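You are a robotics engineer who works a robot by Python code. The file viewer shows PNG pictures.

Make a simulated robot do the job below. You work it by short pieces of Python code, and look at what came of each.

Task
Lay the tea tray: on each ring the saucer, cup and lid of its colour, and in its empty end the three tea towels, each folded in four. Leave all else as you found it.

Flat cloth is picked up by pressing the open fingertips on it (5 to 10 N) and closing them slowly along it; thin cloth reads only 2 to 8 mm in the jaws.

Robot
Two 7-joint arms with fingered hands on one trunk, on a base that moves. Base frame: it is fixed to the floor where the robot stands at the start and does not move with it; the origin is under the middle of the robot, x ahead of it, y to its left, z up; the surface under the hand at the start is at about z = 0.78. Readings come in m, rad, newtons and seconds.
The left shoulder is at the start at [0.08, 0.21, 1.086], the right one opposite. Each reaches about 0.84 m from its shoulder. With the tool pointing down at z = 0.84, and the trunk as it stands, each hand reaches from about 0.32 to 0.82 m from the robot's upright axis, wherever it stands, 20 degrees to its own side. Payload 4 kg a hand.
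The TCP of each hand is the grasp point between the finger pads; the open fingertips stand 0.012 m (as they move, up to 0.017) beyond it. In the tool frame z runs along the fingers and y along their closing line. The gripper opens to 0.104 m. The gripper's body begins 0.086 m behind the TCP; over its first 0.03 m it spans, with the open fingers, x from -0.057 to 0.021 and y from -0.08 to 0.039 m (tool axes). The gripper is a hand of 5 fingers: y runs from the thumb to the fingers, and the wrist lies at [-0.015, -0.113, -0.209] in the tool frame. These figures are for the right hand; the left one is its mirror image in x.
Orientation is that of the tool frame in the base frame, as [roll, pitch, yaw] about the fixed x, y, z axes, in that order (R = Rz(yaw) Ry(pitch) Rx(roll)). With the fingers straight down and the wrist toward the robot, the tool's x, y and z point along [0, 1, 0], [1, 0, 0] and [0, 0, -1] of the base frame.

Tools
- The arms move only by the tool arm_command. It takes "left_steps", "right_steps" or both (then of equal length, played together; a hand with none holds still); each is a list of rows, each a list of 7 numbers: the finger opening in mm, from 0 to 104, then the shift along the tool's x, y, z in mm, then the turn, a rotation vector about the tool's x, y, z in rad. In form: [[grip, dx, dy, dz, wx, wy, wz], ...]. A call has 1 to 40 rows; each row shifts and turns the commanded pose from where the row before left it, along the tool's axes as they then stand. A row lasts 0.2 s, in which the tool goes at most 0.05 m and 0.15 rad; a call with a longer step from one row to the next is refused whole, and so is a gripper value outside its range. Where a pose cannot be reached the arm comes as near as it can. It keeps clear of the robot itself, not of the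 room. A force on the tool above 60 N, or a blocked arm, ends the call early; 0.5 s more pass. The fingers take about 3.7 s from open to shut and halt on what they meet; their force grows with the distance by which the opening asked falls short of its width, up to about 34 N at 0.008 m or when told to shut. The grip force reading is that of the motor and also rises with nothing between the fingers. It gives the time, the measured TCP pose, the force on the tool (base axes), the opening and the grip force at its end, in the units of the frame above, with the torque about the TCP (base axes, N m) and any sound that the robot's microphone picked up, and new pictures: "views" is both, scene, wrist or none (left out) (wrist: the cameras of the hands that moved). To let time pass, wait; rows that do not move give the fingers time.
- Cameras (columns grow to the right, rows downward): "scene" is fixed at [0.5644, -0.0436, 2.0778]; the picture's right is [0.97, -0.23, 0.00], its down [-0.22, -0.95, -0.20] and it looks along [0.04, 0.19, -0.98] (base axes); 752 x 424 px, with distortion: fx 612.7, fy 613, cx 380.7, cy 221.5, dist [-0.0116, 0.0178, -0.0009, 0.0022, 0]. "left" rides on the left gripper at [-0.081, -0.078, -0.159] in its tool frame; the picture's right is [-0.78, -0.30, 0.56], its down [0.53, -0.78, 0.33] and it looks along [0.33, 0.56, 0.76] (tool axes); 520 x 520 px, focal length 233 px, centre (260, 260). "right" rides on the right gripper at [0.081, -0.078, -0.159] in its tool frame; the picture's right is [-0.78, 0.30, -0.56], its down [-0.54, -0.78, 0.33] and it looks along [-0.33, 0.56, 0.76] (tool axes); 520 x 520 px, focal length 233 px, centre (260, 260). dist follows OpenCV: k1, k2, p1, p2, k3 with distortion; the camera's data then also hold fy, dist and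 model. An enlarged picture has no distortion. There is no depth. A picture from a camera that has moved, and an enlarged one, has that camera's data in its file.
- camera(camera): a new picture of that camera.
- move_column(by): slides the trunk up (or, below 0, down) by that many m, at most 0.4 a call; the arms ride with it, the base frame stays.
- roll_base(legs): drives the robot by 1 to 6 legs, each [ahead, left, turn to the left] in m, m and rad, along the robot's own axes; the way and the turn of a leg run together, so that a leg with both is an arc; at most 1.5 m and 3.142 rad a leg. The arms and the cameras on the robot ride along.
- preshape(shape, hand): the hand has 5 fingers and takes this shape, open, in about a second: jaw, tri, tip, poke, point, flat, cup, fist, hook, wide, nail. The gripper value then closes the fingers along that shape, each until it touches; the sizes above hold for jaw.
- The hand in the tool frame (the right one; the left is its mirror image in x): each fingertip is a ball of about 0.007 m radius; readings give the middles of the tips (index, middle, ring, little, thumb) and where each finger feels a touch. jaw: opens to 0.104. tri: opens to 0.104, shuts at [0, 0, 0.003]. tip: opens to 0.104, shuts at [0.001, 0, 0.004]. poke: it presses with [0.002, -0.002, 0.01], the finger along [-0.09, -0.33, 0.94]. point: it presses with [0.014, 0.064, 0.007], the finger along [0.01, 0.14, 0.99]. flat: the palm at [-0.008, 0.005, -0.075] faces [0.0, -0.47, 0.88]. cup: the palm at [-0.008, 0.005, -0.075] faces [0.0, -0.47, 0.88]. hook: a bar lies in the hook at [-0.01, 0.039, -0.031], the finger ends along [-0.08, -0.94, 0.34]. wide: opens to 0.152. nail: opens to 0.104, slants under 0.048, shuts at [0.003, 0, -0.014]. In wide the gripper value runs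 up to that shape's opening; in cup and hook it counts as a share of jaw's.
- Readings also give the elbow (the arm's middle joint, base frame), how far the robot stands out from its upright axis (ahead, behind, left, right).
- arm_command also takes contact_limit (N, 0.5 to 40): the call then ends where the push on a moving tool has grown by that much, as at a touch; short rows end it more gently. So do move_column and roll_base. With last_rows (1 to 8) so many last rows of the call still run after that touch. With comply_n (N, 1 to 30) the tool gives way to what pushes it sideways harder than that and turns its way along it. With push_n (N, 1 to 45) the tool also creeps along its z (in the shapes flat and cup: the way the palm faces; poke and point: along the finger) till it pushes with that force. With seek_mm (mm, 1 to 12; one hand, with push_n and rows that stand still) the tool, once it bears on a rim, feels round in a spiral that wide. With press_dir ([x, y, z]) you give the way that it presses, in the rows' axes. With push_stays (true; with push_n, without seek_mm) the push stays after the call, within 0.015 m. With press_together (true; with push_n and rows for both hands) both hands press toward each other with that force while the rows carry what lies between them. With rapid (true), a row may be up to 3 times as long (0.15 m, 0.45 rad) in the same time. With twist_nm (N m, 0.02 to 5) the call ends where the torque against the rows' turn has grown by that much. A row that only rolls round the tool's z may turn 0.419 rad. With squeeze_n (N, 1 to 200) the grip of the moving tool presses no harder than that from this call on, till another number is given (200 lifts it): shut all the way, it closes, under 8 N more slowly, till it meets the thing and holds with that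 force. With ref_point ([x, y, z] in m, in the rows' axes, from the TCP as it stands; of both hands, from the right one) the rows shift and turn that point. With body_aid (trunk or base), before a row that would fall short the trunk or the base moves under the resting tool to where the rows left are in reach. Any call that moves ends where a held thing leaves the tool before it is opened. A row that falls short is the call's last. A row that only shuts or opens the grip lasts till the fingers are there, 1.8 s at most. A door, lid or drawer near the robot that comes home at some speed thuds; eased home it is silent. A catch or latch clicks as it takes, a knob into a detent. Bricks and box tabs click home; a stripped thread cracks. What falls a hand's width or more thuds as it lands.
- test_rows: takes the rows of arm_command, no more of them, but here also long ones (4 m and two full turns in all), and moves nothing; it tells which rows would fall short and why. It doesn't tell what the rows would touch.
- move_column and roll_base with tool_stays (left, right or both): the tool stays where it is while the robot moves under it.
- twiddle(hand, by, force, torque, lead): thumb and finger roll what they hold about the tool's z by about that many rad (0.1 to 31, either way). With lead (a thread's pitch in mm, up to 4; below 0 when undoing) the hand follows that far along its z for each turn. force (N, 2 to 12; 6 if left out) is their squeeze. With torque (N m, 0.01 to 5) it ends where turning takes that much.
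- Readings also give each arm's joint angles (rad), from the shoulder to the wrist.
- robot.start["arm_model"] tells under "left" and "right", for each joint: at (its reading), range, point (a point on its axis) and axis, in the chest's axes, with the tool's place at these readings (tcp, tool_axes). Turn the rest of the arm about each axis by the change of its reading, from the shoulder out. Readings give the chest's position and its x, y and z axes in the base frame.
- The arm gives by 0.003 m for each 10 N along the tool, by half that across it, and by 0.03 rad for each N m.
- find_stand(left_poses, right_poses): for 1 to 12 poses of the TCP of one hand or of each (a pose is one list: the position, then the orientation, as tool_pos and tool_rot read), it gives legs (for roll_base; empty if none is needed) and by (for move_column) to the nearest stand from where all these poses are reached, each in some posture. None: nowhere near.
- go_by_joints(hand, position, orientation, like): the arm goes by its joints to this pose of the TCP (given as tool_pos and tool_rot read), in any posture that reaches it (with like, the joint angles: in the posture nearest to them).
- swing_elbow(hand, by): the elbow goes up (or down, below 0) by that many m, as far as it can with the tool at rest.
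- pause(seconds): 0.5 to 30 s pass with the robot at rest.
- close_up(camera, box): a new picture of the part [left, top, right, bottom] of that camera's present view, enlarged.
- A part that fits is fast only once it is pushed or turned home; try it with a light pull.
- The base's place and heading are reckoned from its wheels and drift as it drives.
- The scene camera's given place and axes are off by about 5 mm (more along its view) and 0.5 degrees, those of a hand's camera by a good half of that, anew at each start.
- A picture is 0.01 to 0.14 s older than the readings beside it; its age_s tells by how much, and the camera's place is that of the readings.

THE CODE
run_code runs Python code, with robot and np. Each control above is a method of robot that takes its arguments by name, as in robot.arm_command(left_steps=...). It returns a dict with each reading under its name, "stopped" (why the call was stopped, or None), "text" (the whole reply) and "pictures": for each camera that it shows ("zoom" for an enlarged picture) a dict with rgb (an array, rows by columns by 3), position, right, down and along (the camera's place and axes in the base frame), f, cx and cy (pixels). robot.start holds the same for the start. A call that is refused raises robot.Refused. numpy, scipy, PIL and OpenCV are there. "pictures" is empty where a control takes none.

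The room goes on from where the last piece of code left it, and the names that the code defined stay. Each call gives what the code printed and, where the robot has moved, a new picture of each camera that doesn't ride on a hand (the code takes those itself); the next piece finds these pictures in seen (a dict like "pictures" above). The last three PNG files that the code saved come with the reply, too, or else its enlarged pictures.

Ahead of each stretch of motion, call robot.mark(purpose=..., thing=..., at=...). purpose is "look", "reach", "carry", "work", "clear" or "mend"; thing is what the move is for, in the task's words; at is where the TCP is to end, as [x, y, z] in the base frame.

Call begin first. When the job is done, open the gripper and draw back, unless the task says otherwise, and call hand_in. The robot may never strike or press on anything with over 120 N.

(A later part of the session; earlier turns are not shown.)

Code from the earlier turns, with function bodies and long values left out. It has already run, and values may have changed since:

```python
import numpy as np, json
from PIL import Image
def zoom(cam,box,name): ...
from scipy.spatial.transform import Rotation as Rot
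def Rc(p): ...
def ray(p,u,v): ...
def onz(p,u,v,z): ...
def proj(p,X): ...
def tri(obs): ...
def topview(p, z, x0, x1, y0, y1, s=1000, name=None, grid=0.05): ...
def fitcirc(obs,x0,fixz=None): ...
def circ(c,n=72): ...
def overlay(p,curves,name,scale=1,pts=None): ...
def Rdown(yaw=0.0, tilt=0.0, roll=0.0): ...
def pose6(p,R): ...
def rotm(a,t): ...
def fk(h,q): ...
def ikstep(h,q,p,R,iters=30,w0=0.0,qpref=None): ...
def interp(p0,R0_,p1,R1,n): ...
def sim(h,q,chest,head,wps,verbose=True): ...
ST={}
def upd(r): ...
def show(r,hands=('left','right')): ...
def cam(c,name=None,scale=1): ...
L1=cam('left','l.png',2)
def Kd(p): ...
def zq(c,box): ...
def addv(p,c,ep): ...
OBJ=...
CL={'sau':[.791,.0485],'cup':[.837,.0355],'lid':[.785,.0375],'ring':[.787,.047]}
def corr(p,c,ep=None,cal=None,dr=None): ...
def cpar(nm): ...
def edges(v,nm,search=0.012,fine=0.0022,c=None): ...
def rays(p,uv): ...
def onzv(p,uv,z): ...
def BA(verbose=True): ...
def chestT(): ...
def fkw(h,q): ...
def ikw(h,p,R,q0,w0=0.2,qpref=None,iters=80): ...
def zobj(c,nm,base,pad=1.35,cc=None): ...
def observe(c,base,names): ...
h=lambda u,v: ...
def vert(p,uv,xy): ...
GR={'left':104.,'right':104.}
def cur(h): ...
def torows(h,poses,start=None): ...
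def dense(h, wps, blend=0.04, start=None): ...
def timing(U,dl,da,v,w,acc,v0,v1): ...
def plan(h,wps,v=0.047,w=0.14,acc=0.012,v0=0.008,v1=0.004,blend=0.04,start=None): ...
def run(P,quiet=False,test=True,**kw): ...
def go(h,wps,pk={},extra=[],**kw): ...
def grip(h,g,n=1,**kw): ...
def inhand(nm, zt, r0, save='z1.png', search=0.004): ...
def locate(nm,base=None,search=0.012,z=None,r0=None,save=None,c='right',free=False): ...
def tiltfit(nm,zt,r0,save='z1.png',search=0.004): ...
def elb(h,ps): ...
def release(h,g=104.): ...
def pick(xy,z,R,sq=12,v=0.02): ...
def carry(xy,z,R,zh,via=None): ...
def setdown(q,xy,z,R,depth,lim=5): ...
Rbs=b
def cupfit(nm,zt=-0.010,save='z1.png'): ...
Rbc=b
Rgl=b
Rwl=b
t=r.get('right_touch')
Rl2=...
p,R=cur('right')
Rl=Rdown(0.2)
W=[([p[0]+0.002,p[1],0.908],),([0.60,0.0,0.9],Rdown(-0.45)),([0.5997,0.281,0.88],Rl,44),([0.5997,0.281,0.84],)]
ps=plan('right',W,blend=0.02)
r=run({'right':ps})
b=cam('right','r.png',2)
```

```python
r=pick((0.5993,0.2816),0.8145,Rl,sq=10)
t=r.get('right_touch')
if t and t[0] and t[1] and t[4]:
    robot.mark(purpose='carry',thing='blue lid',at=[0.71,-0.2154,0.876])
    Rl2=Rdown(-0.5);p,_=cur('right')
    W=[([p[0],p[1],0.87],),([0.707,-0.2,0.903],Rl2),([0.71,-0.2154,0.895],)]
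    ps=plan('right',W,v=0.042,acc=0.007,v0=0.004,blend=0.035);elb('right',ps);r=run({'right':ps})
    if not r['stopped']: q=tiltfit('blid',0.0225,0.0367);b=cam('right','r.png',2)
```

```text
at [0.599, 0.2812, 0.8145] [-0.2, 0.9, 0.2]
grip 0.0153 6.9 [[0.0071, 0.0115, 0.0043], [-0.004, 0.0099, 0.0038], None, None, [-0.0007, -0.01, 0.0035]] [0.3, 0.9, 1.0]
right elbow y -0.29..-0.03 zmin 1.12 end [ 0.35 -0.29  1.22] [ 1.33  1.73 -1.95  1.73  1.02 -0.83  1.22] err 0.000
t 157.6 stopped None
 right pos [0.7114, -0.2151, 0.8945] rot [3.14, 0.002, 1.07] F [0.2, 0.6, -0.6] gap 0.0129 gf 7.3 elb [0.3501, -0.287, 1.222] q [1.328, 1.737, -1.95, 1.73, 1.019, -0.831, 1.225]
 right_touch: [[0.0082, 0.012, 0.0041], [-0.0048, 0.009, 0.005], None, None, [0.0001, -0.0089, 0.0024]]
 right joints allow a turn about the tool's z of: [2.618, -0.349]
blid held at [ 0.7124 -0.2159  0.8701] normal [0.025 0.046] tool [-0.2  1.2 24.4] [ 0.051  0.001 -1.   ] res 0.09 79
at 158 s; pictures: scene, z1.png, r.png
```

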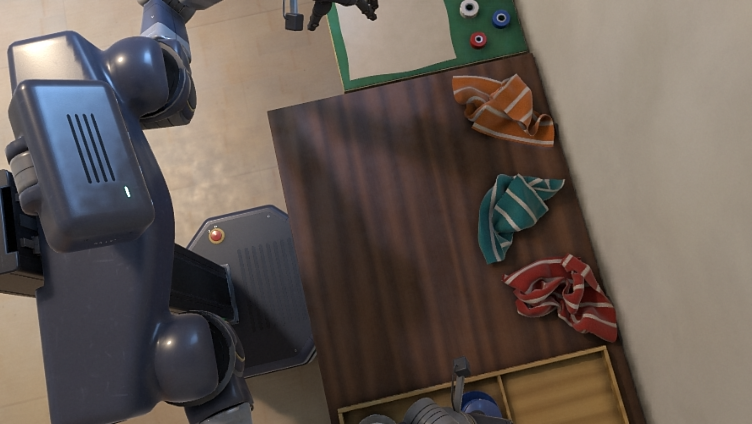

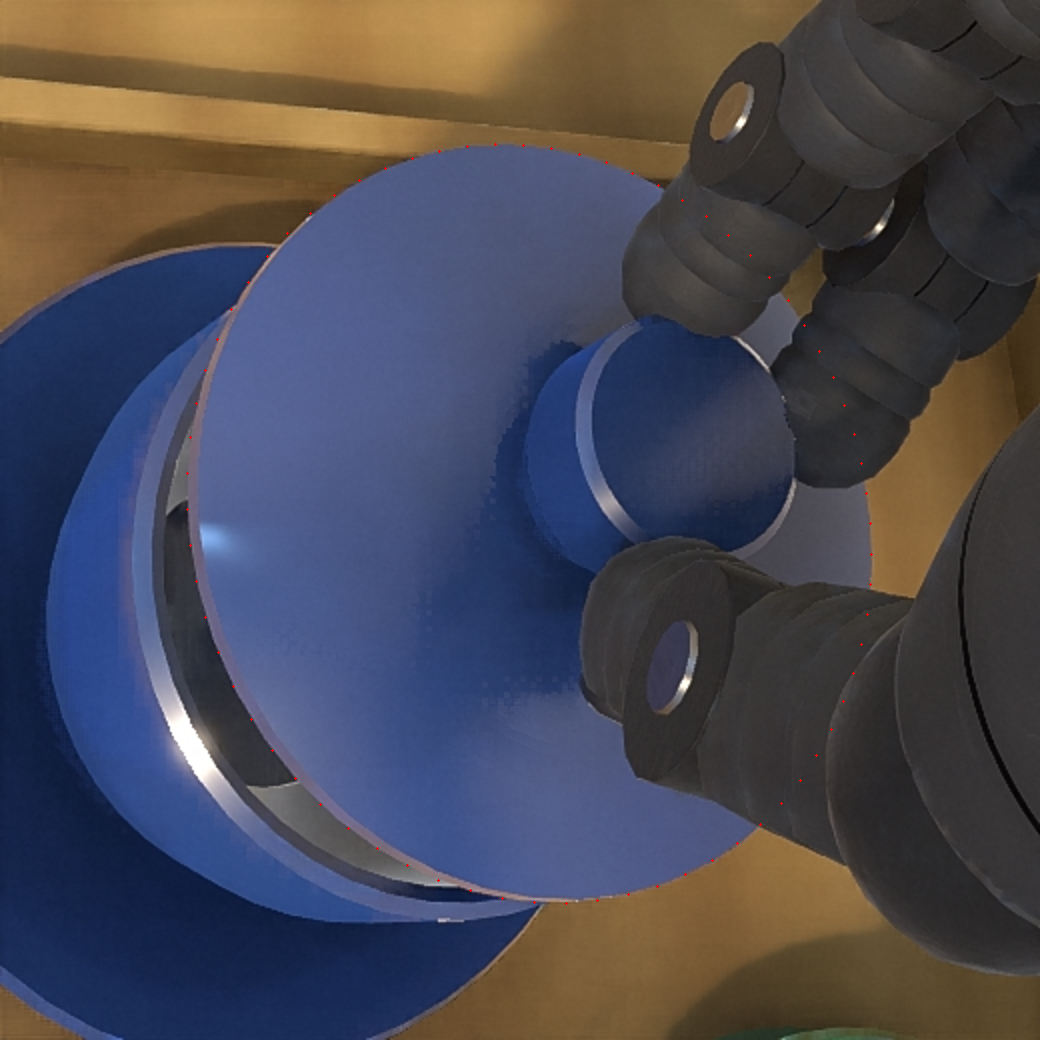

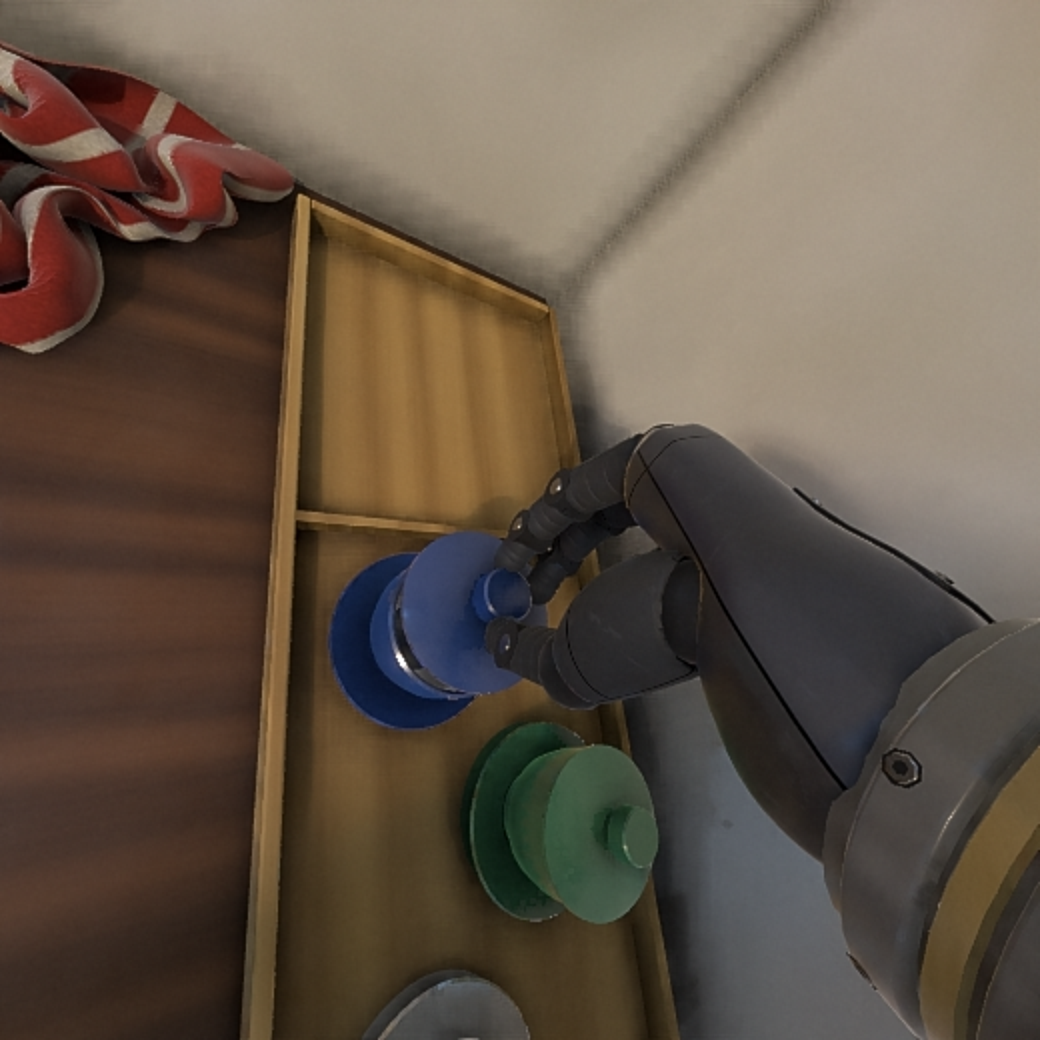

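```python
r=setdown(np.array([0.7121,-0.2154,0.87,0,0]),(0.7101,-0.2154),0.872,Rl2,0.0)
q=tiltfit('blid',0.0225,0.0367,save=None)
if r['right_tool_pos'][2]<0.878:
    robot.mark(purpose='clear',thing='blue lid',at=[0.71,-0.215,0.91])
    release('right',46)
TA=zoom('scene',[450,60,570,160],'z1.png');TB=zoom('scene',[465,165,585,270],'z2.png');TC=zoom('scene',[495,245,625,350],'z3.png')
```

```text
t 159.6 stopped stopped in row 6 (right hand): the force on the tool changed by as much as was asked; the commanded pose now lies on the row's line, as far along as the tool got
 right pos [0.7093, -0.2141, 0.8762] rot [3.138, 0.002, 1.07] F [-0.3, 0.2, 0.3] gap 0.0141 gf 8.9 elb [0.351, -0.289, 1.207] q [1.328, 1.684, -1.972, 1.724, 0.948, -0.827, 1.255]
 right_touch: [[0.0066, 0.012, 0.0044], [-0.0045, 0.0076, 0.0043], None, None, [0.0018, -0.0089, 0.0034]]
 right joints allow a turn about the tool's z of: [2.618, -0.349]
 stopped in row 6 (right hand): the force on the tool changed by as much as was asked; the commanded pose now lies on the row's line, as far along as the tool got
blid held at [ 0.7109 -0.2136  0.8526] normal [-0.014  0.025] tool [ 1.3  1.1 23.6] [ 0.013 -0.021 -1.   ] res 0.12 77
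opened 0.0459 None None
z1.png {'position': [0.5644, -0.0436, 2.0778], 'right': [0.9741, -0.2263, 0.0], 'down': [-0.2218, -0.9547, -0.1986], 'along': [0.0449, 0.1935, -0.9801], 'f': 2578.8, 'cx': -167.7, 'cy': 678.9, 'age_s': 0.068} (421, 752, 3)
z2.png {'position': [0.5644, -0.0436, 2.0778], 'right': [0.9741, -0.2263, 0.0], 'down': [-0.2218, -0.9547, -0.1986], 'along': [0.0449, 0.1935, -0.9801], 'f': 2456.0, 'cx': -202.0, 'cy': 226.0, 'age_s': 0.068} (421, 752, 3)
z3.png {'position': [0.5644, -0.0436, 2.0778], 'right': [0.9741, -0.2263, 0.0], 'down': [-0.2218, -0.9547, -0.1986], 'along': [0.0449, 0.1935, -0.9801], 'f': 2452.0, 'cx': -341.1, 'cy': -94.0, 'age_s': 0.068} (421, 752, 3)
at 161 s; pictures: scene, z1.png, z2.png, z3.png
```

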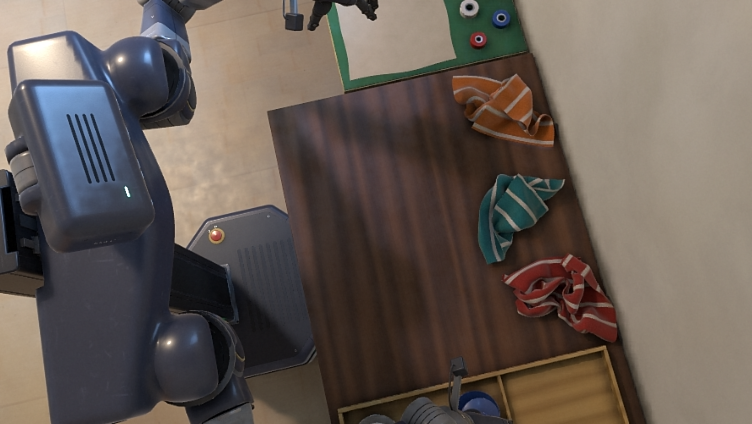

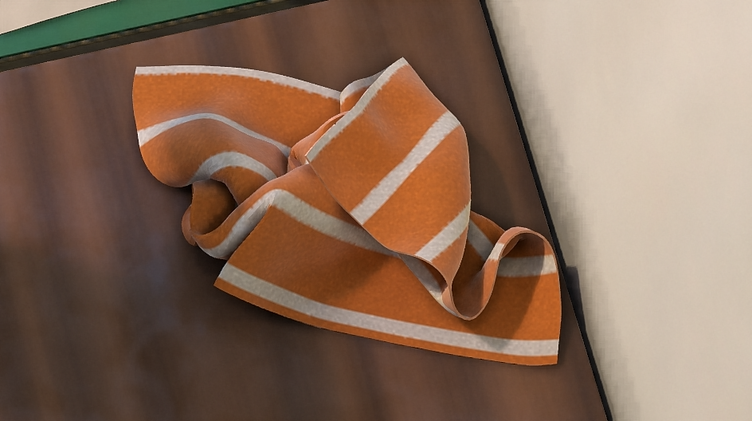

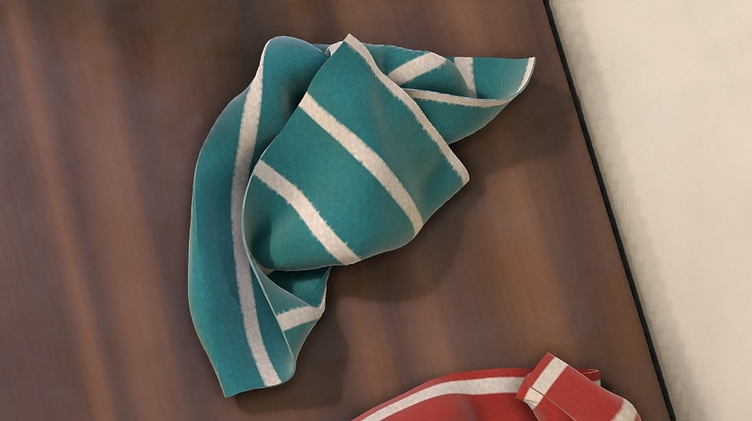

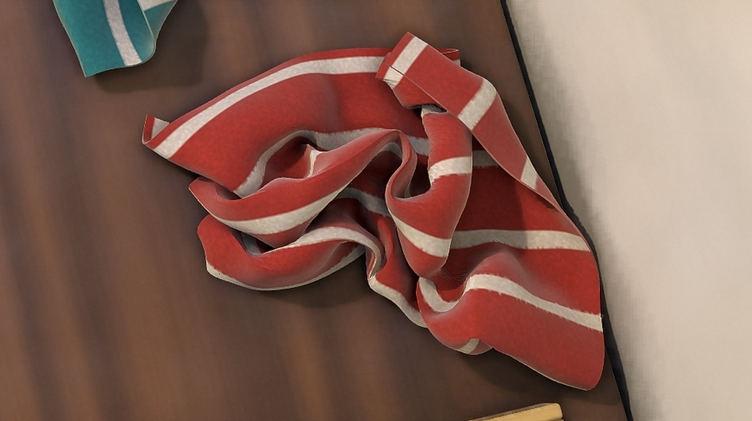

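```python
cR=lambda p:corr(p,'right');cL=lambda p:corr(p,'left');cS=lambda p:corr(p,'scene')
h=lambda u,v:(u/2-.25,v/2-.25)
def T(name,*obs):
    X,e=tri([(p,*uv) for p,uv in obs]);print(name,X.round(4),e);return X
T('orange A1',(cS(TA),(135,68)),(cR(Rbc),h(91,360)),(cR(Rbs),h(456,393)),(cL(L1),h(635,420)))
T('orange A2?',(cS(TA),(307,157)),(cR(Rbc),h(368,372)))
T('orange bend',(cS(TA),(405,58)),(cR(Rbc),h(347,281)),(cR(Rbs),h(592,345)))
T('orange B2',(cS(TA),(558,364)),(cR(Rbc),h(562,452)),(cL(L1),h(738,190)))
T('orange Bfold',(cS(TA),(215,287)),(cR(Rbc),h(365,532)),(cL(L1),h(762,300)))
T('teal A2',(cS(TB),(349,35)),(cR(Rwl),h(118,103)))
T('teal A1',(cS(TB),(535,58)),(cR(Rwl),h(237,91)))
T('teal low',(cS(TB),(225,397)),(cR(Rwl),h(477,511)),(cR(Rgl),h(181,492)))
T('red B1',(cS(TC),(148,116)),(cR(Rgl),h(282,436)))
T('red B1 b',(cS(TC),(142,143)),(cR(Rgl),h(261,456)))
T('red flap',(cS(TC),(409,32)),(cR(Rgl),h(276,207)))
ZZ=zoom('left',[290,80,400,220],'z1.png');Image.fromarray(ZZ['rgb']).resize((1040,1040),Image.BICUBIC).save('z1.png')
ZZ2=zoom('left',[400,10,520,130],'z2.png');Image.fromarray(ZZ2['rgb']).resize((1040,1040),Image.BICUBIC).save('z2.png')
Image.fromarray(Rgl['rgb'][80:250,120:290]).resize((1020,1020),Image.LANCZOS).save('z3.png')
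```

```text
orange A1 [0.8478 0.5066 0.7851] [0.0001, 0.0007, 0.0007, 0.0006]
orange A2? [0.911  0.4187 0.8322] [0.0001, 0.0001]
orange bend [0.988  0.4764 0.7918] [0.0002, 0.0004, 0.0002]
orange B2 [1.0213 0.2939 0.7842] [0.0012, 0.0007, 0.0007]
orange Bfold [0.8502 0.3673 0.8169] [0.0008, 0.0019, 0.0011]
teal A2 [0.9113 0.2378 0.8508] [0.0005, 0.0005]
teal A1 [1.0168 0.2124 0.8079] [0.0002, 0.0002]
teal low [0.8101 0.0745 0.7958] [0.0005, 0.0005, 0.0001]
red B1 [0.8323 0.0451 0.8172] [0.0007, 0.0007]
red B1 b [0.8365 0.042  0.7806] [0.0073, 0.0073]
red flap [0.984  0.0591 0.7923] [0.0001, 0.0001]
z1.png {'position': [0.5419, 0.4889, 1.1732], 'right': [-0.2957, -0.7768, -0.556], 'down': [-0.7788, 0.5331, -0.3307], 'along': [0.5532, 0.3353, -0.7625], 'f': 864.7, 'cx': -55.7, 'cy': 668.6, 'age_s': 0.047} (520, 520, 3)
z2.png {'position': [0.5419, 0.4889, 1.1732], 'right': [-0.2957, -0.7768, -0.556], 'down': [-0.7788, 0.5331, -0.3307], 'along': [0.5532, 0.3353, -0.7625], 'f': 1008.8, 'cx': -606.7, 'cy': 1083.3, 'age_s': 0.047} (520, 520, 3)
at 161 s; pictures: z1.png, z2.png, z3.png
```

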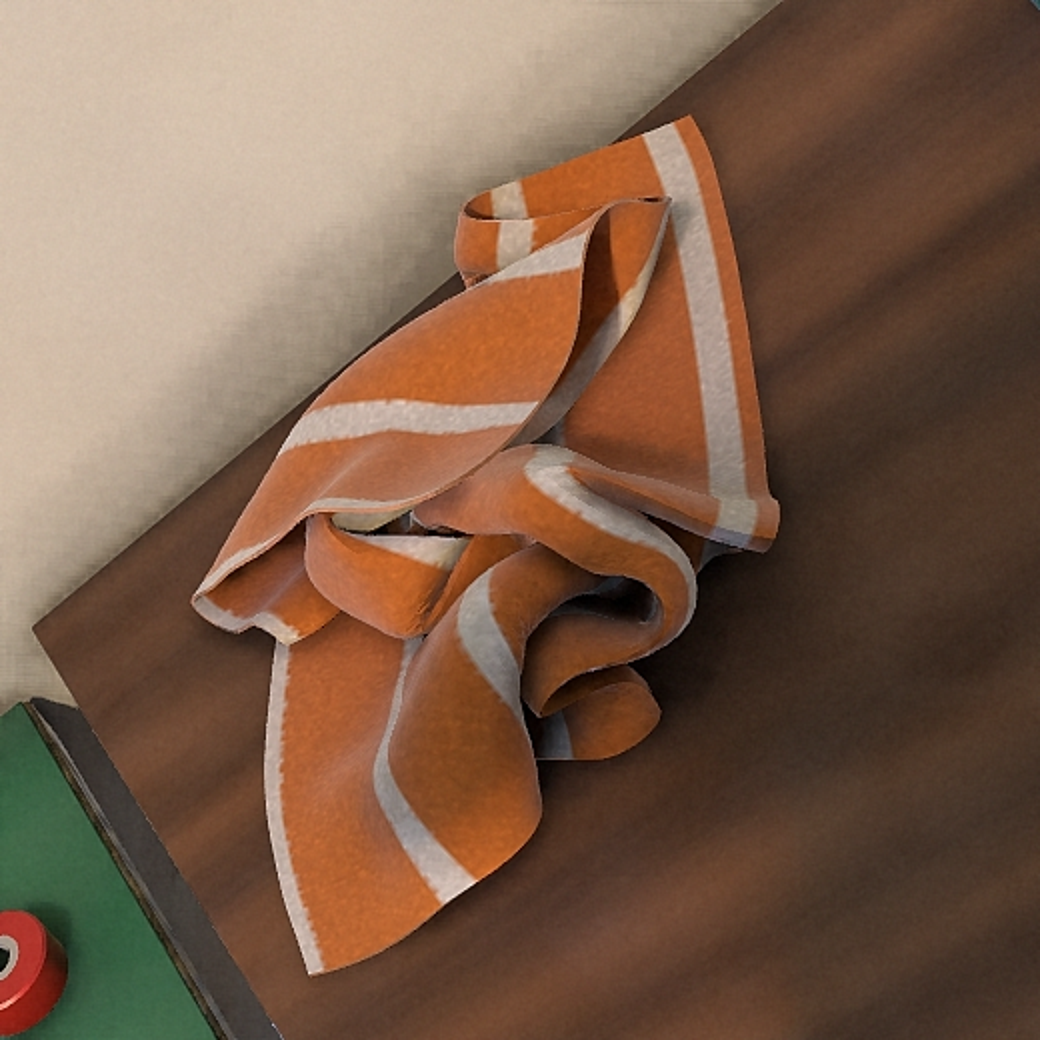

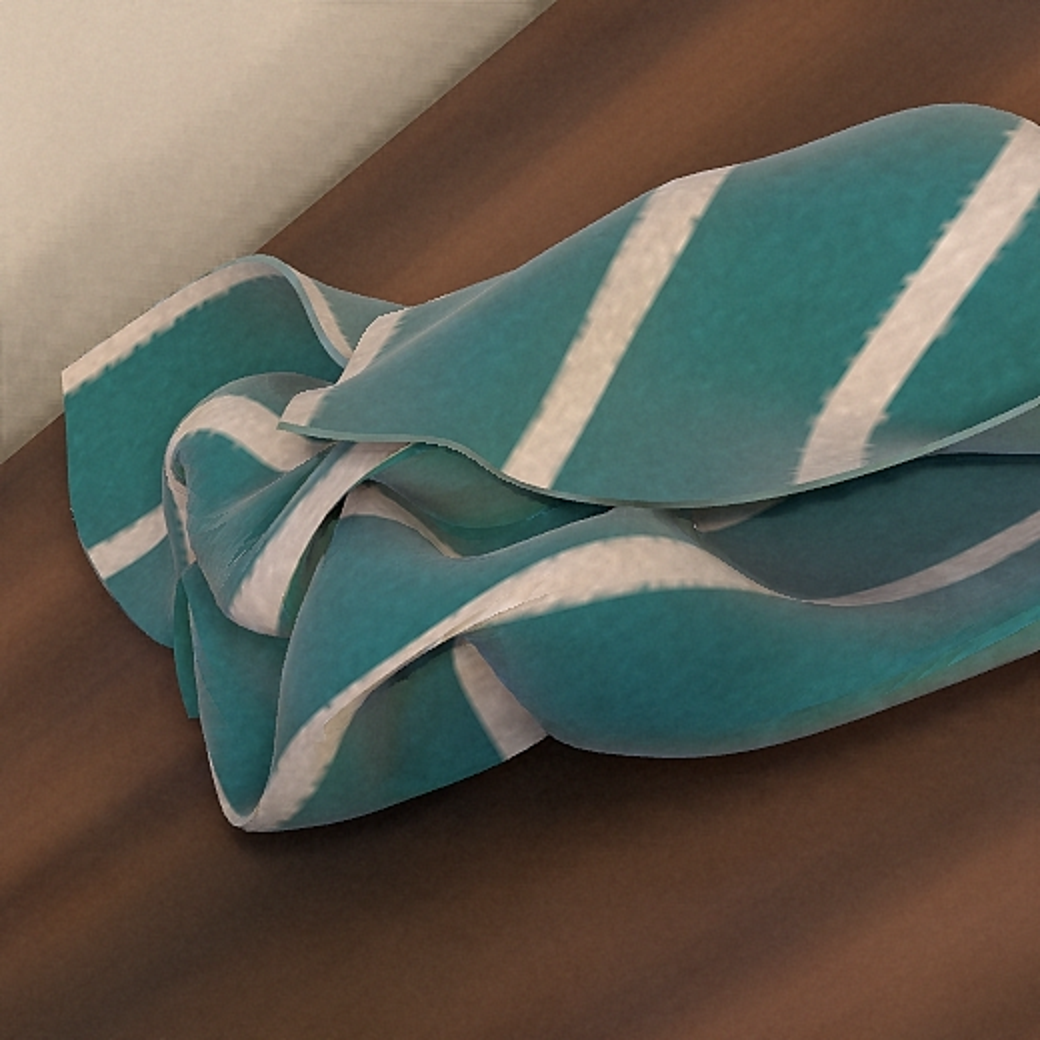

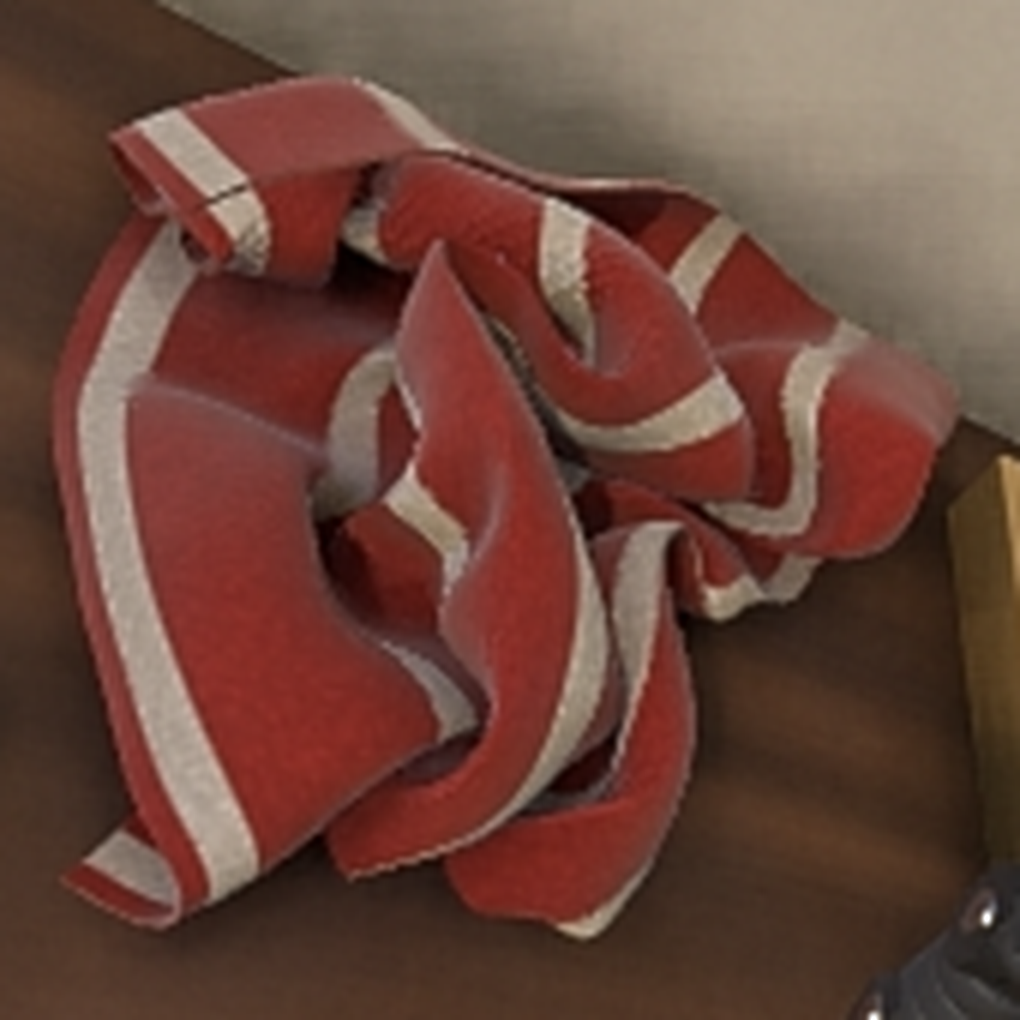

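```python
def plan2(Wl,Wr,v=0.047,w=0.14,acc=0.012,v0=0.008,v1=0.004,blend=0.04,sl=None,sr=None):
    Ul,dl,al,atl=dense('left',Wl,blend,sl);Ur,dr,ar,atr=dense('right',Wr,blend,sr)
    if len(Wl)==len(Wr):
        us=timing(Ul,np.maximum(dl,dr),np.maximum(al,ar),v,w,acc,v0,v1)
        return {'left':[atl(u) for u in us],'right':[atr(u) for u in us]}
    ul=timing(Ul,dl,al,v,w,acc,v0,v1);ur=timing(Ur,dr,ar,v,w,acc,v0,v1);n=max(len(ul),len(ur))
    f=lambda u:np.interp(np.arange(1,n+1)/n,np.arange(len(u)+1)/len(u),np.r_[0,u])
    return {'left':[atl(u) for u in f(ul)],'right':[atr(u) for u in f(ur)]}
def chk(P):
    t=robot.test_rows(**{h+'_steps':torows(h,ps) for h,ps in P.items()})['text']
    print(len(next(iter(P.values()))),'rows:',' '.join(l for l in t.split('\n') if 'fingertips' not in l)[:400])
    for h,ps in P.items():elb(h,ps)
ZT_=0.783
A1=np.array([0.8478,0.5066]);yawL=-0.85;bdir=np.array([np.cos(yawL),np.sin(yawL)])
gxy=A1+bdir*0.029
Wl=[([gxy[0],gxy[1],0.87],Rdown(yawL),28),([gxy[0],gxy[1],0.815],)]
p,R=cur('right')
Wr=[([p[0],p[1],0.925],),([0.68,0.0,0.98],Rdown(0,0,0.9),50)]
P=plan2(Wl,Wr,blend=0.025);chk(P)
for tilt in (0.0,0.5):
    Wl2=Wl+[([gxy[0],gxy[1],0.793],),([0.83,0.45,1.0],),([0.70,0.30,1.2],Rdown(-0.2,tilt))]
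    chk({'left':plan('left',Wl2)})
```

```text
17 rows: every row is in reach
left elbow y 0.59..0.68 zmin 1.02 end [0.5  0.59 1.03] [ 0.6   1.12 -1.05  0.68  1.43 -1.13 -1.01] err 0.000
right elbow y -0.30..-0.29 zmin 1.09 end [ 0.29 -0.29  1.09] [ 1.53  1.31 -1.64  1.85  1.97 -0.7   0.34] err 0.000
22 rows: every row is in reach
left elbow y 0.58..0.68 zmin 1.02 end [0.54 0.58 1.24] [ 0.53  1.87 -0.92  1.58  1.38 -1.8   0.83] err 0.000
22 rows: every row is in reach
left elbow y 0.59..0.68 zmin 1.02 end [0.52 0.62 1.19] [ 0.66  1.68 -0.89  2.05  0.94 -1.61  1.01] err 0.000
at 161 s; pictures: scene
```

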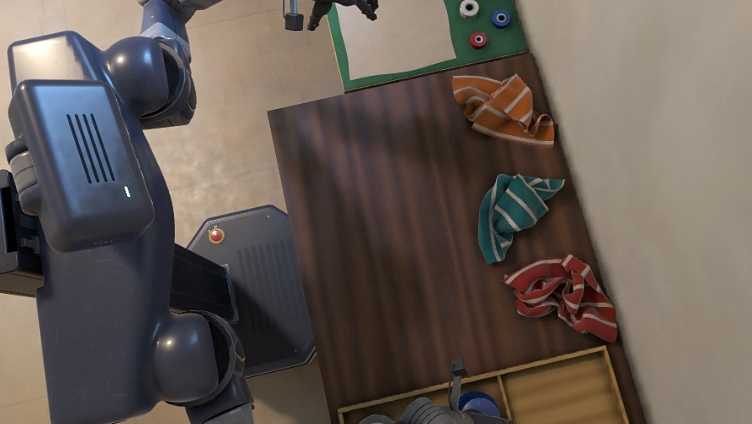

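```python
robot.mark(purpose='reach',thing='orange tea towel, first corner',at=[float(gxy[0]),float(gxy[1]),0.793])
upd(robot.preshape(shape='tri',hand='left'))
P=plan2(Wl,Wr,blend=0.025);r=run(P);print(r['left_fingertips'])
bl=cam('left','l.png',2);br=cam('right','r.png',2)
```

```text
t 166.7 stopped None
 left pos [0.8663, 0.485, 0.816] rot [-3.14, 0.0, 0.719] F [1.4, 0.4, 0.6] gap 0.0291 gf 0.1 elb [0.5, 0.59, 1.023] q [0.611, 1.11, -1.025, 0.716, 1.401, -1.147, -0.997]
 right pos [0.6791, -0.0002, 0.9815] rot [-3.136, -0.906, 1.573] F [-0.3, 0.3, -1.6] gap 0.0492 gf 0.0 elb [0.286, -0.286, 1.084] q [1.543, 1.293, -1.614, 1.852, 1.965, -0.73, 0.332]
 left joints allow a turn about the tool's z of: [0.349, -2.618]
 right joints allow a turn about the tool's z of: [0.698, -2.793]
[[-0.0094, 0.0206, 0.0044], [0.0094, 0.021, 0.0042], [0.0248, -0.0077, -0.0555], [0.0377, -0.0074, -0.0618], [0.0001, -0.0219, 0.003]]
at 167 s; pictures: scene, l.png, r.png
```

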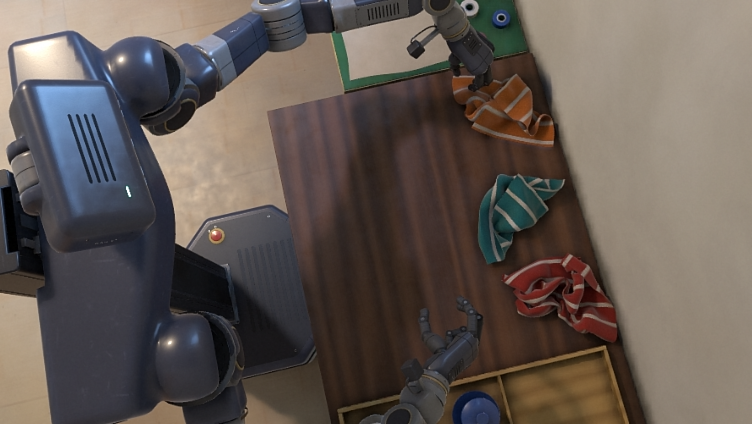

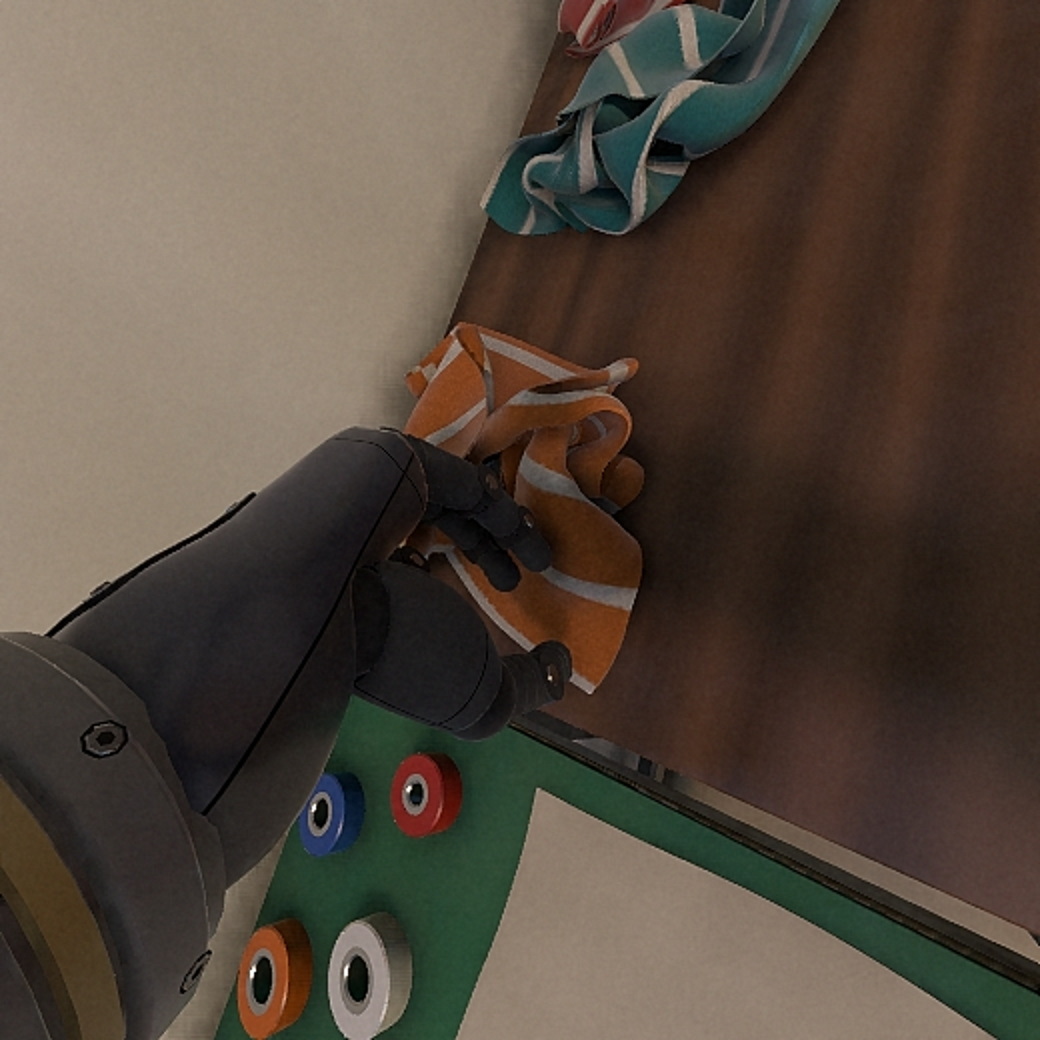

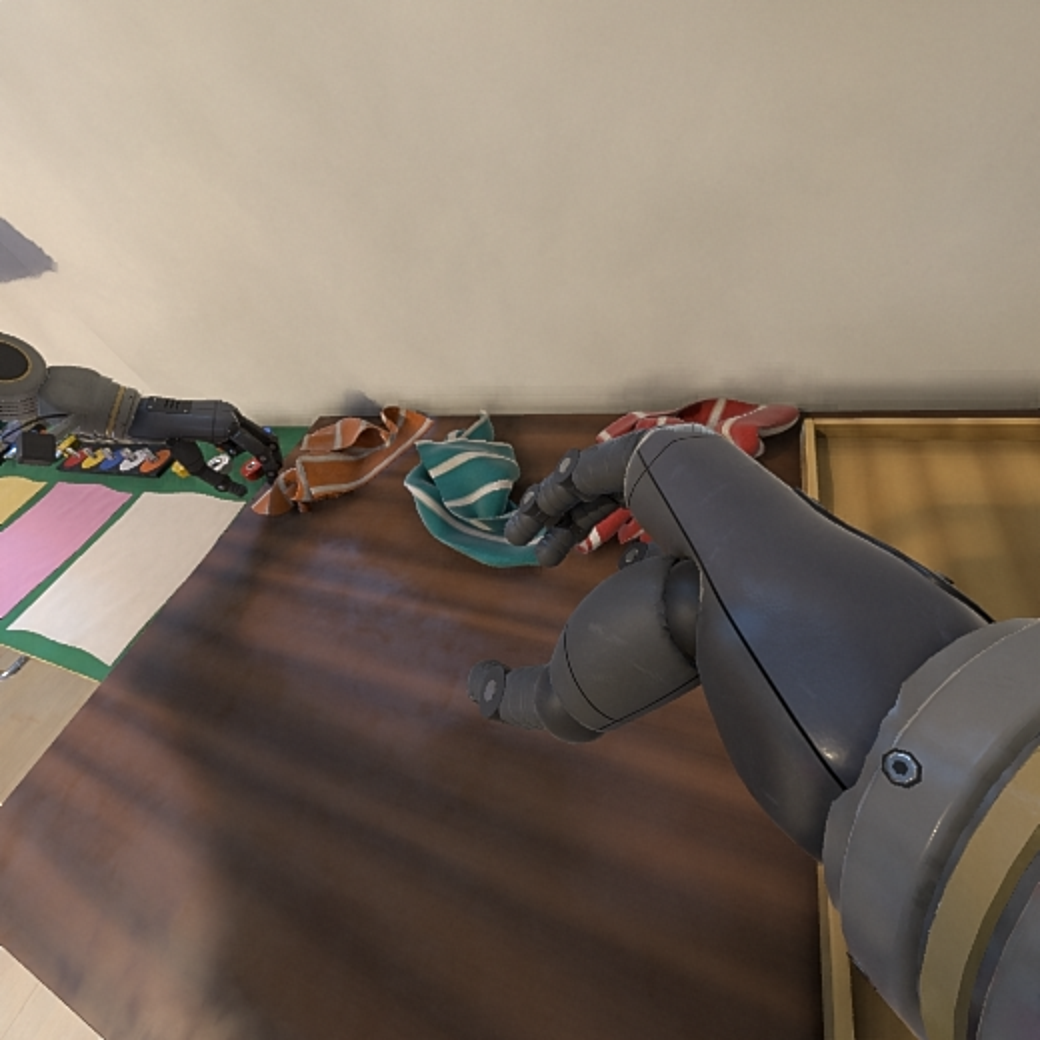

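```python
print(onz(cL(bl),*h(591,694),0.785).round(4))
Rp_=Rdown(yawL,0.03)
r=go('left',[([gxy[0],gxy[1],0.7965],Rp_)],pk=dict(v=0.012))
r=upd(robot.arm_command(left_steps=[[28,0,0,0,0,0,0]]*3,push_n=6));show(r,['left'])
z1=zoom('left',[220,230,350,370],'z1.png')
r=upd(robot.arm_command(left_steps=[[g,0,0,0,0,0,0] for g in (24,20,16,12,8,4,0,0)],push_n=6,squeeze_n=25));GR['left']=0;show(r,['left']);print(r['left_fingertips'])
z2=zoom('left',[220,230,350,370],'z2.png');z3=zoom('right',[100,200,190,270],'z3.png')
```

```text
[0.8471 0.5079 0.785 ]
t 167.4 stopped None
 left pos [0.8669, 0.4854, 0.7966] rot [3.11, -0.003, 0.719] F [0.7, 1.2, 1.1] gap 0.0291 gf 0.0 elb [0.495, 0.586, 1.012] q [0.609, 1.07, -1.002, 0.686, 1.414, -1.105, -1.061]
 left joints allow a turn about the tool's z of: [0.349, -2.618]
t 168.2 stopped None
 left pos [0.867, 0.4849, 0.7933] rot [3.11, -0.003, 0.719] F [1.1, 1.9, 2.4] gap 0.0294 gf 0.0 elb [0.496, 0.584, 1.011] q [0.604, 1.066, -1.0, 0.675, 1.414, -1.1, -1.07]
 left_mean force: [0.49, 1.3, 1.3]
 right_mean force: [-0.24, 0.23, -1.59]
 left joints allow a turn about the tool's z of: [0.349, -2.618]
z1.png {'position': [0.7505, 0.4925, 0.9498], 'right': [-0.7658, -0.2991, -0.5693], 'down': [-0.1007, 0.9301, -0.3531], 'along': [0.6352, -0.2131, -0.7424], 'f': 864.7, 'cx': 167.1, 'cy': 111.4, 'age_s': 0.038} (520, 520, 3)
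t 170.3 stopped stopped in row 5 (left hand): the held thing left the tool; the commanded pose is now the measured one
 left pos [0.8678, 0.4844, 0.7907] rot [3.11, -0.003, 0.719] F [1.1, 0.3, 1.3] gap 0.0069 gf 22.9 elb [0.497, 0.583, 1.011] q [0.597, 1.065, -0.995, 0.665, 1.414, -1.096, -1.079]
 left_mean force: [0.49, 1.24, 4.61]
 right_mean force: [-0.29, 0.47, -1.2]
 left joints allow a turn about the tool's z of: [0.349, -2.618]
 stopped in row 5 (left hand): the held thing left the tool; the commanded pose is now the measured one
[[-0.0075, 0.01, 0.0019], [0.0092, 0.0054, 0.0016], [0.0248, -0.0067, -0.0591], [0.0371, -0.0087, -0.0651], [-0.001, 0.0006, -0.0012]]
z2.png {'position': [0.7511, 0.4922, 0.9472], 'right': [-0.7661, -0.2992, -0.5687], 'down': [-0.1004, 0.9298, -0.354], 'along': [0.6348, -0.2141, -0.7424], 'f': 864.7, 'cx': 167.1, 'cy': 111.4, 'age_s': 0.03} (520, 520, 3)
z3.png {'position': [0.6019, -0.0765, 1.1435], 'right': [0.3003, -0.9153, -0.2684], 'down': [-0.7789, -0.073, -0.6228], 'along': [0.5505, 0.3961, -0.7349], 'f': 1345.1, 'cx': 924.4, 'cy': 404.4, 'age_s': 0.031} (520, 520, 3)
at 170 s; pictures: scene, z1.png, z2.png, z3.png
```

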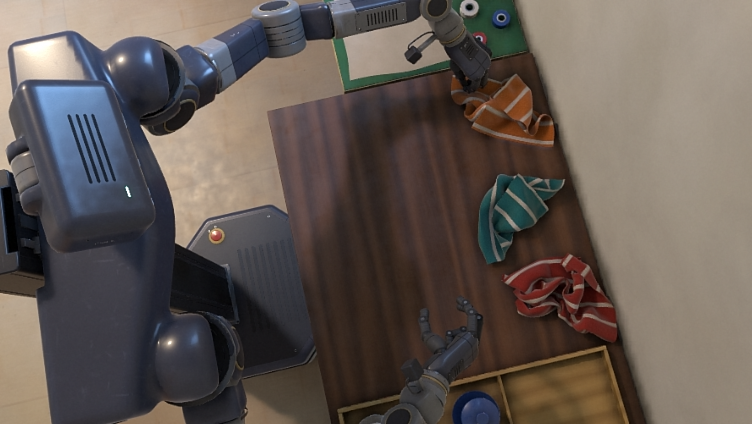

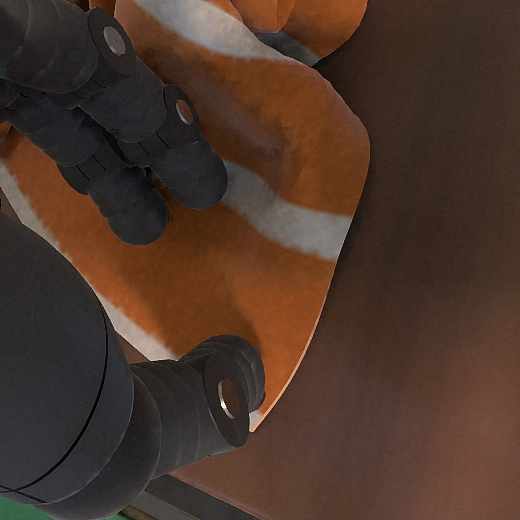

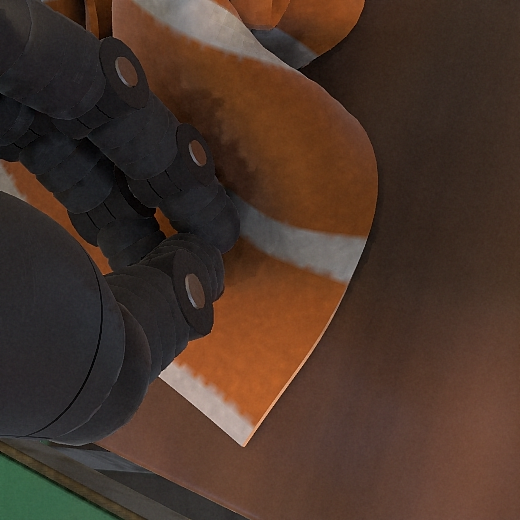

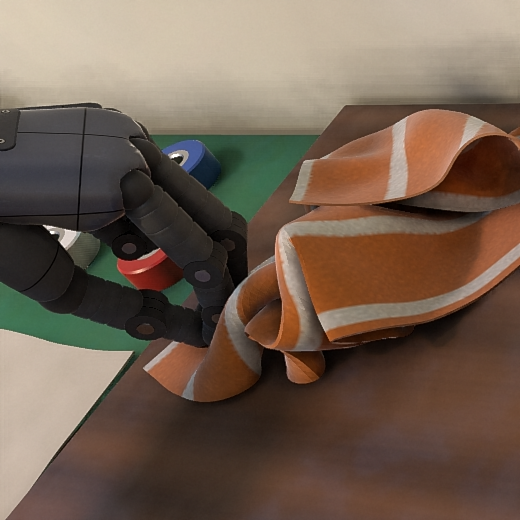

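```python
A1n=onz(cL(z2),245,446,0.785)[:2];print(A1n.round(4))
gxy=A1n+bdir*(0.011+0.027)
robot.mark(purpose='mend',thing='orange tea towel, first corner',at=[float(gxy[0]),float(gxy[1]),0.791])
p,R=cur('left');Rp_=Rdown(yawL,0.05)
ps=[(p+[0,0,0.012],R,0.),(np.r_[gxy,0.808],Rp_,40.),(np.r_[gxy,0.808],Rp_,40.),(np.r_[gxy,0.799],Rp_,40.),(np.r_[gxy,0.793],Rp_,40.)]
r=run({'left':ps});print(r['left_fingertips'])
r=upd(robot.arm_command(left_steps=[[40,0,0,0,0,0,0]]*6,push_n=9));show(r,['left']);print(r['left_fingertips'])
z1=zoom('left',[220,230,350,370],'z1.png');z3=zoom('right',[100,200,190,270],'z3.png')
```

```text
[0.8471 0.5101]
t 171.8 stopped None
 left pos [0.8723, 0.4818, 0.7944] rot [3.091, 0.0, 0.721] F [0.5, 0.6, 3.1] gap 0.0366 gf 0.0 elb [0.5, 0.58, 1.011] q [0.581, 1.068, -0.969, 0.642, 1.422, -1.096, -1.094]
 left joints allow a turn about the tool's z of: [0.349, -2.618]
[[-0.0084, 0.0269, 0.0043], [0.0088, 0.0266, 0.0042], [0.0246, -0.0072, -0.0557], [0.0363, -0.0079, -0.0617], [0.0002, -0.0283, 0.0032]]
t 173.3 stopped None
 left pos [0.8727, 0.482, 0.7941] rot [3.096, -0.002, 0.721] F [-0.6, 0.6, 10.2] gap 0.0390 gf 0.1 elb [0.501, 0.578, 1.012] q [0.574, 1.072, -0.969, 0.632, 1.419, -1.094, -1.098]
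 left_mean force: [-0.21, 0.56, 7.83]
 right_mean force: [-0.88, 0.64, -1.17]
 left joints allow a turn about the tool's z of: [0.349, -2.443]
[[-0.0084, 0.0269, 0.0043], [0.0088, 0.0266, 0.0042], [0.0246, -0.0072, -0.0557], [0.0363, -0.0079, -0.0617], [0.0002, -0.0283, 0.0032]]
z1.png {'position': [0.7547, 0.4912, 0.9495], 'right': [-0.7606, -0.3068, -0.572], 'down': [-0.0987, 0.9257, -0.3652], 'along': [0.6416, -0.2214, -0.7344], 'f': 864.7, 'cx': 167.1, 'cy': 111.4, 'age_s': 0.033} (520, 520, 3)
z3.png {'position': [0.601, -0.077, 1.1434], 'right': [0.3006, -0.915, -0.2689], 'down': [-0.7785, -0.0726, -0.6235], 'along': [0.551, 0.3968, -0.7342], 'f': 1345.1, 'cx': 924.4, 'cy': 404.4, 'age_s': 0.034} (520, 520, 3)
at 173 s; pictures: scene, z1.png, z3.png
```

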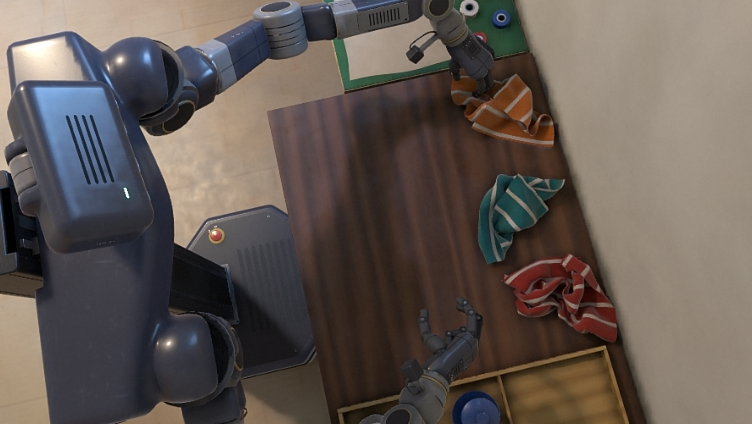

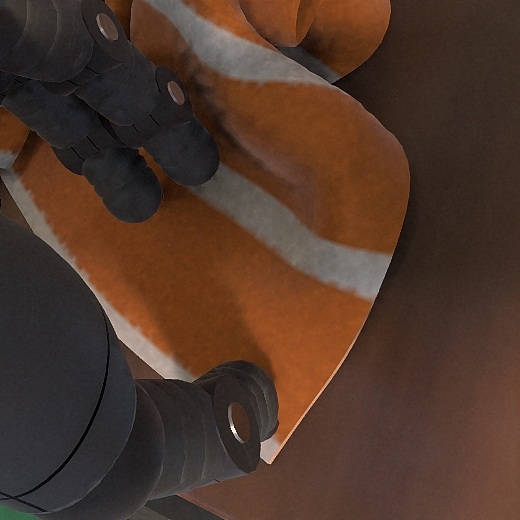

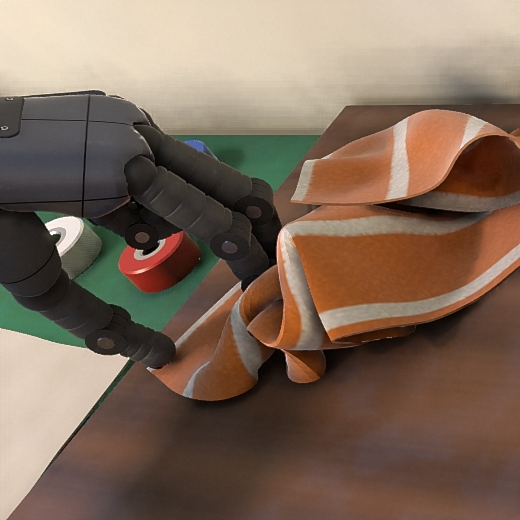

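```python
print(ST['left_wrist_torque'])
def tiltrow(h,dt,g):
    # turn about the tool's x so that tilt grows by dt
    return [g,0,0,0,-dt,0,0]
Rt=Rdown(yawL,0.05).T@Rdown(yawL,0.07);print(Rot.from_matrix(Rt).as_rotvec())
rows=[[40,0,0,0,*(-Rot.from_matrix(Rt).as_rotvec())],[40,0,0,0,0,0,0],[40,0,0,0,0,0,0]]+[[g,0,0,0,0,0,0] for g in (36,32,28,24,20)]
r=upd(robot.arm_command(left_steps=[[float(a) for a in x] for x in rows],push_n=9));show(r,['left']);print(r['left_fingertips'],r['left_wrist_torque'])
z1=zoom('left',[220,230,350,370],'z1.png');z3=zoom('right',[100,200,190,270],'z3.png')
```

```text
[0.17, 0.15, 0.1]
[-2.00000000e-02  1.42866225e-18 -4.59581077e-17]
t 177.1 stopped None
 left pos [0.874, 0.4802, 0.7915] rot [3.101, -0.005, 0.723] F [1.4, -1.0, 8.5] gap 0.0129 gf 3.1 elb [0.502, 0.577, 1.012] q [0.569, 1.07, -0.969, 0.63, 1.412, -1.089, -1.093]
 left_mean force: [0.96, 0.61, 8.31]
 right_mean force: [-1.03, 0.71, -0.88]
 left joints allow a turn about the tool's z of: [0.349, -2.443]
[[-0.0083, 0.0109, 0.0016], [0.0087, 0.0108, 0.0026], [0.025, -0.0065, -0.0635], [0.0372, -0.0076, -0.069], [-0.001, -0.0061, -0.0008]] [-0.07, 0.11, 0.13]
z1.png {'position': [0.7563, 0.4889, 0.9473], 'right': [-0.76, -0.3057, -0.5736], 'down': [-0.1008, 0.9273, -0.3605], 'along': [0.6422, -0.2162, -0.7355], 'f': 864.7, 'cx': 167.1, 'cy': 111.4, 'age_s': 0.044} (520, 520, 3)
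z3.png {'position': [0.6014, -0.077, 1.1434], 'right': [0.3004, -0.9151, -0.2689], 'down': [-0.7787, -0.0725, -0.6232], 'along': [0.5508, 0.3966, -0.7344], 'f': 1345.1, 'cx': 924.4, 'cy': 404.4, 'age_s': 0.045} (520, 520, 3)
at 177 s; pictures: scene, z1.png, z3.png
```

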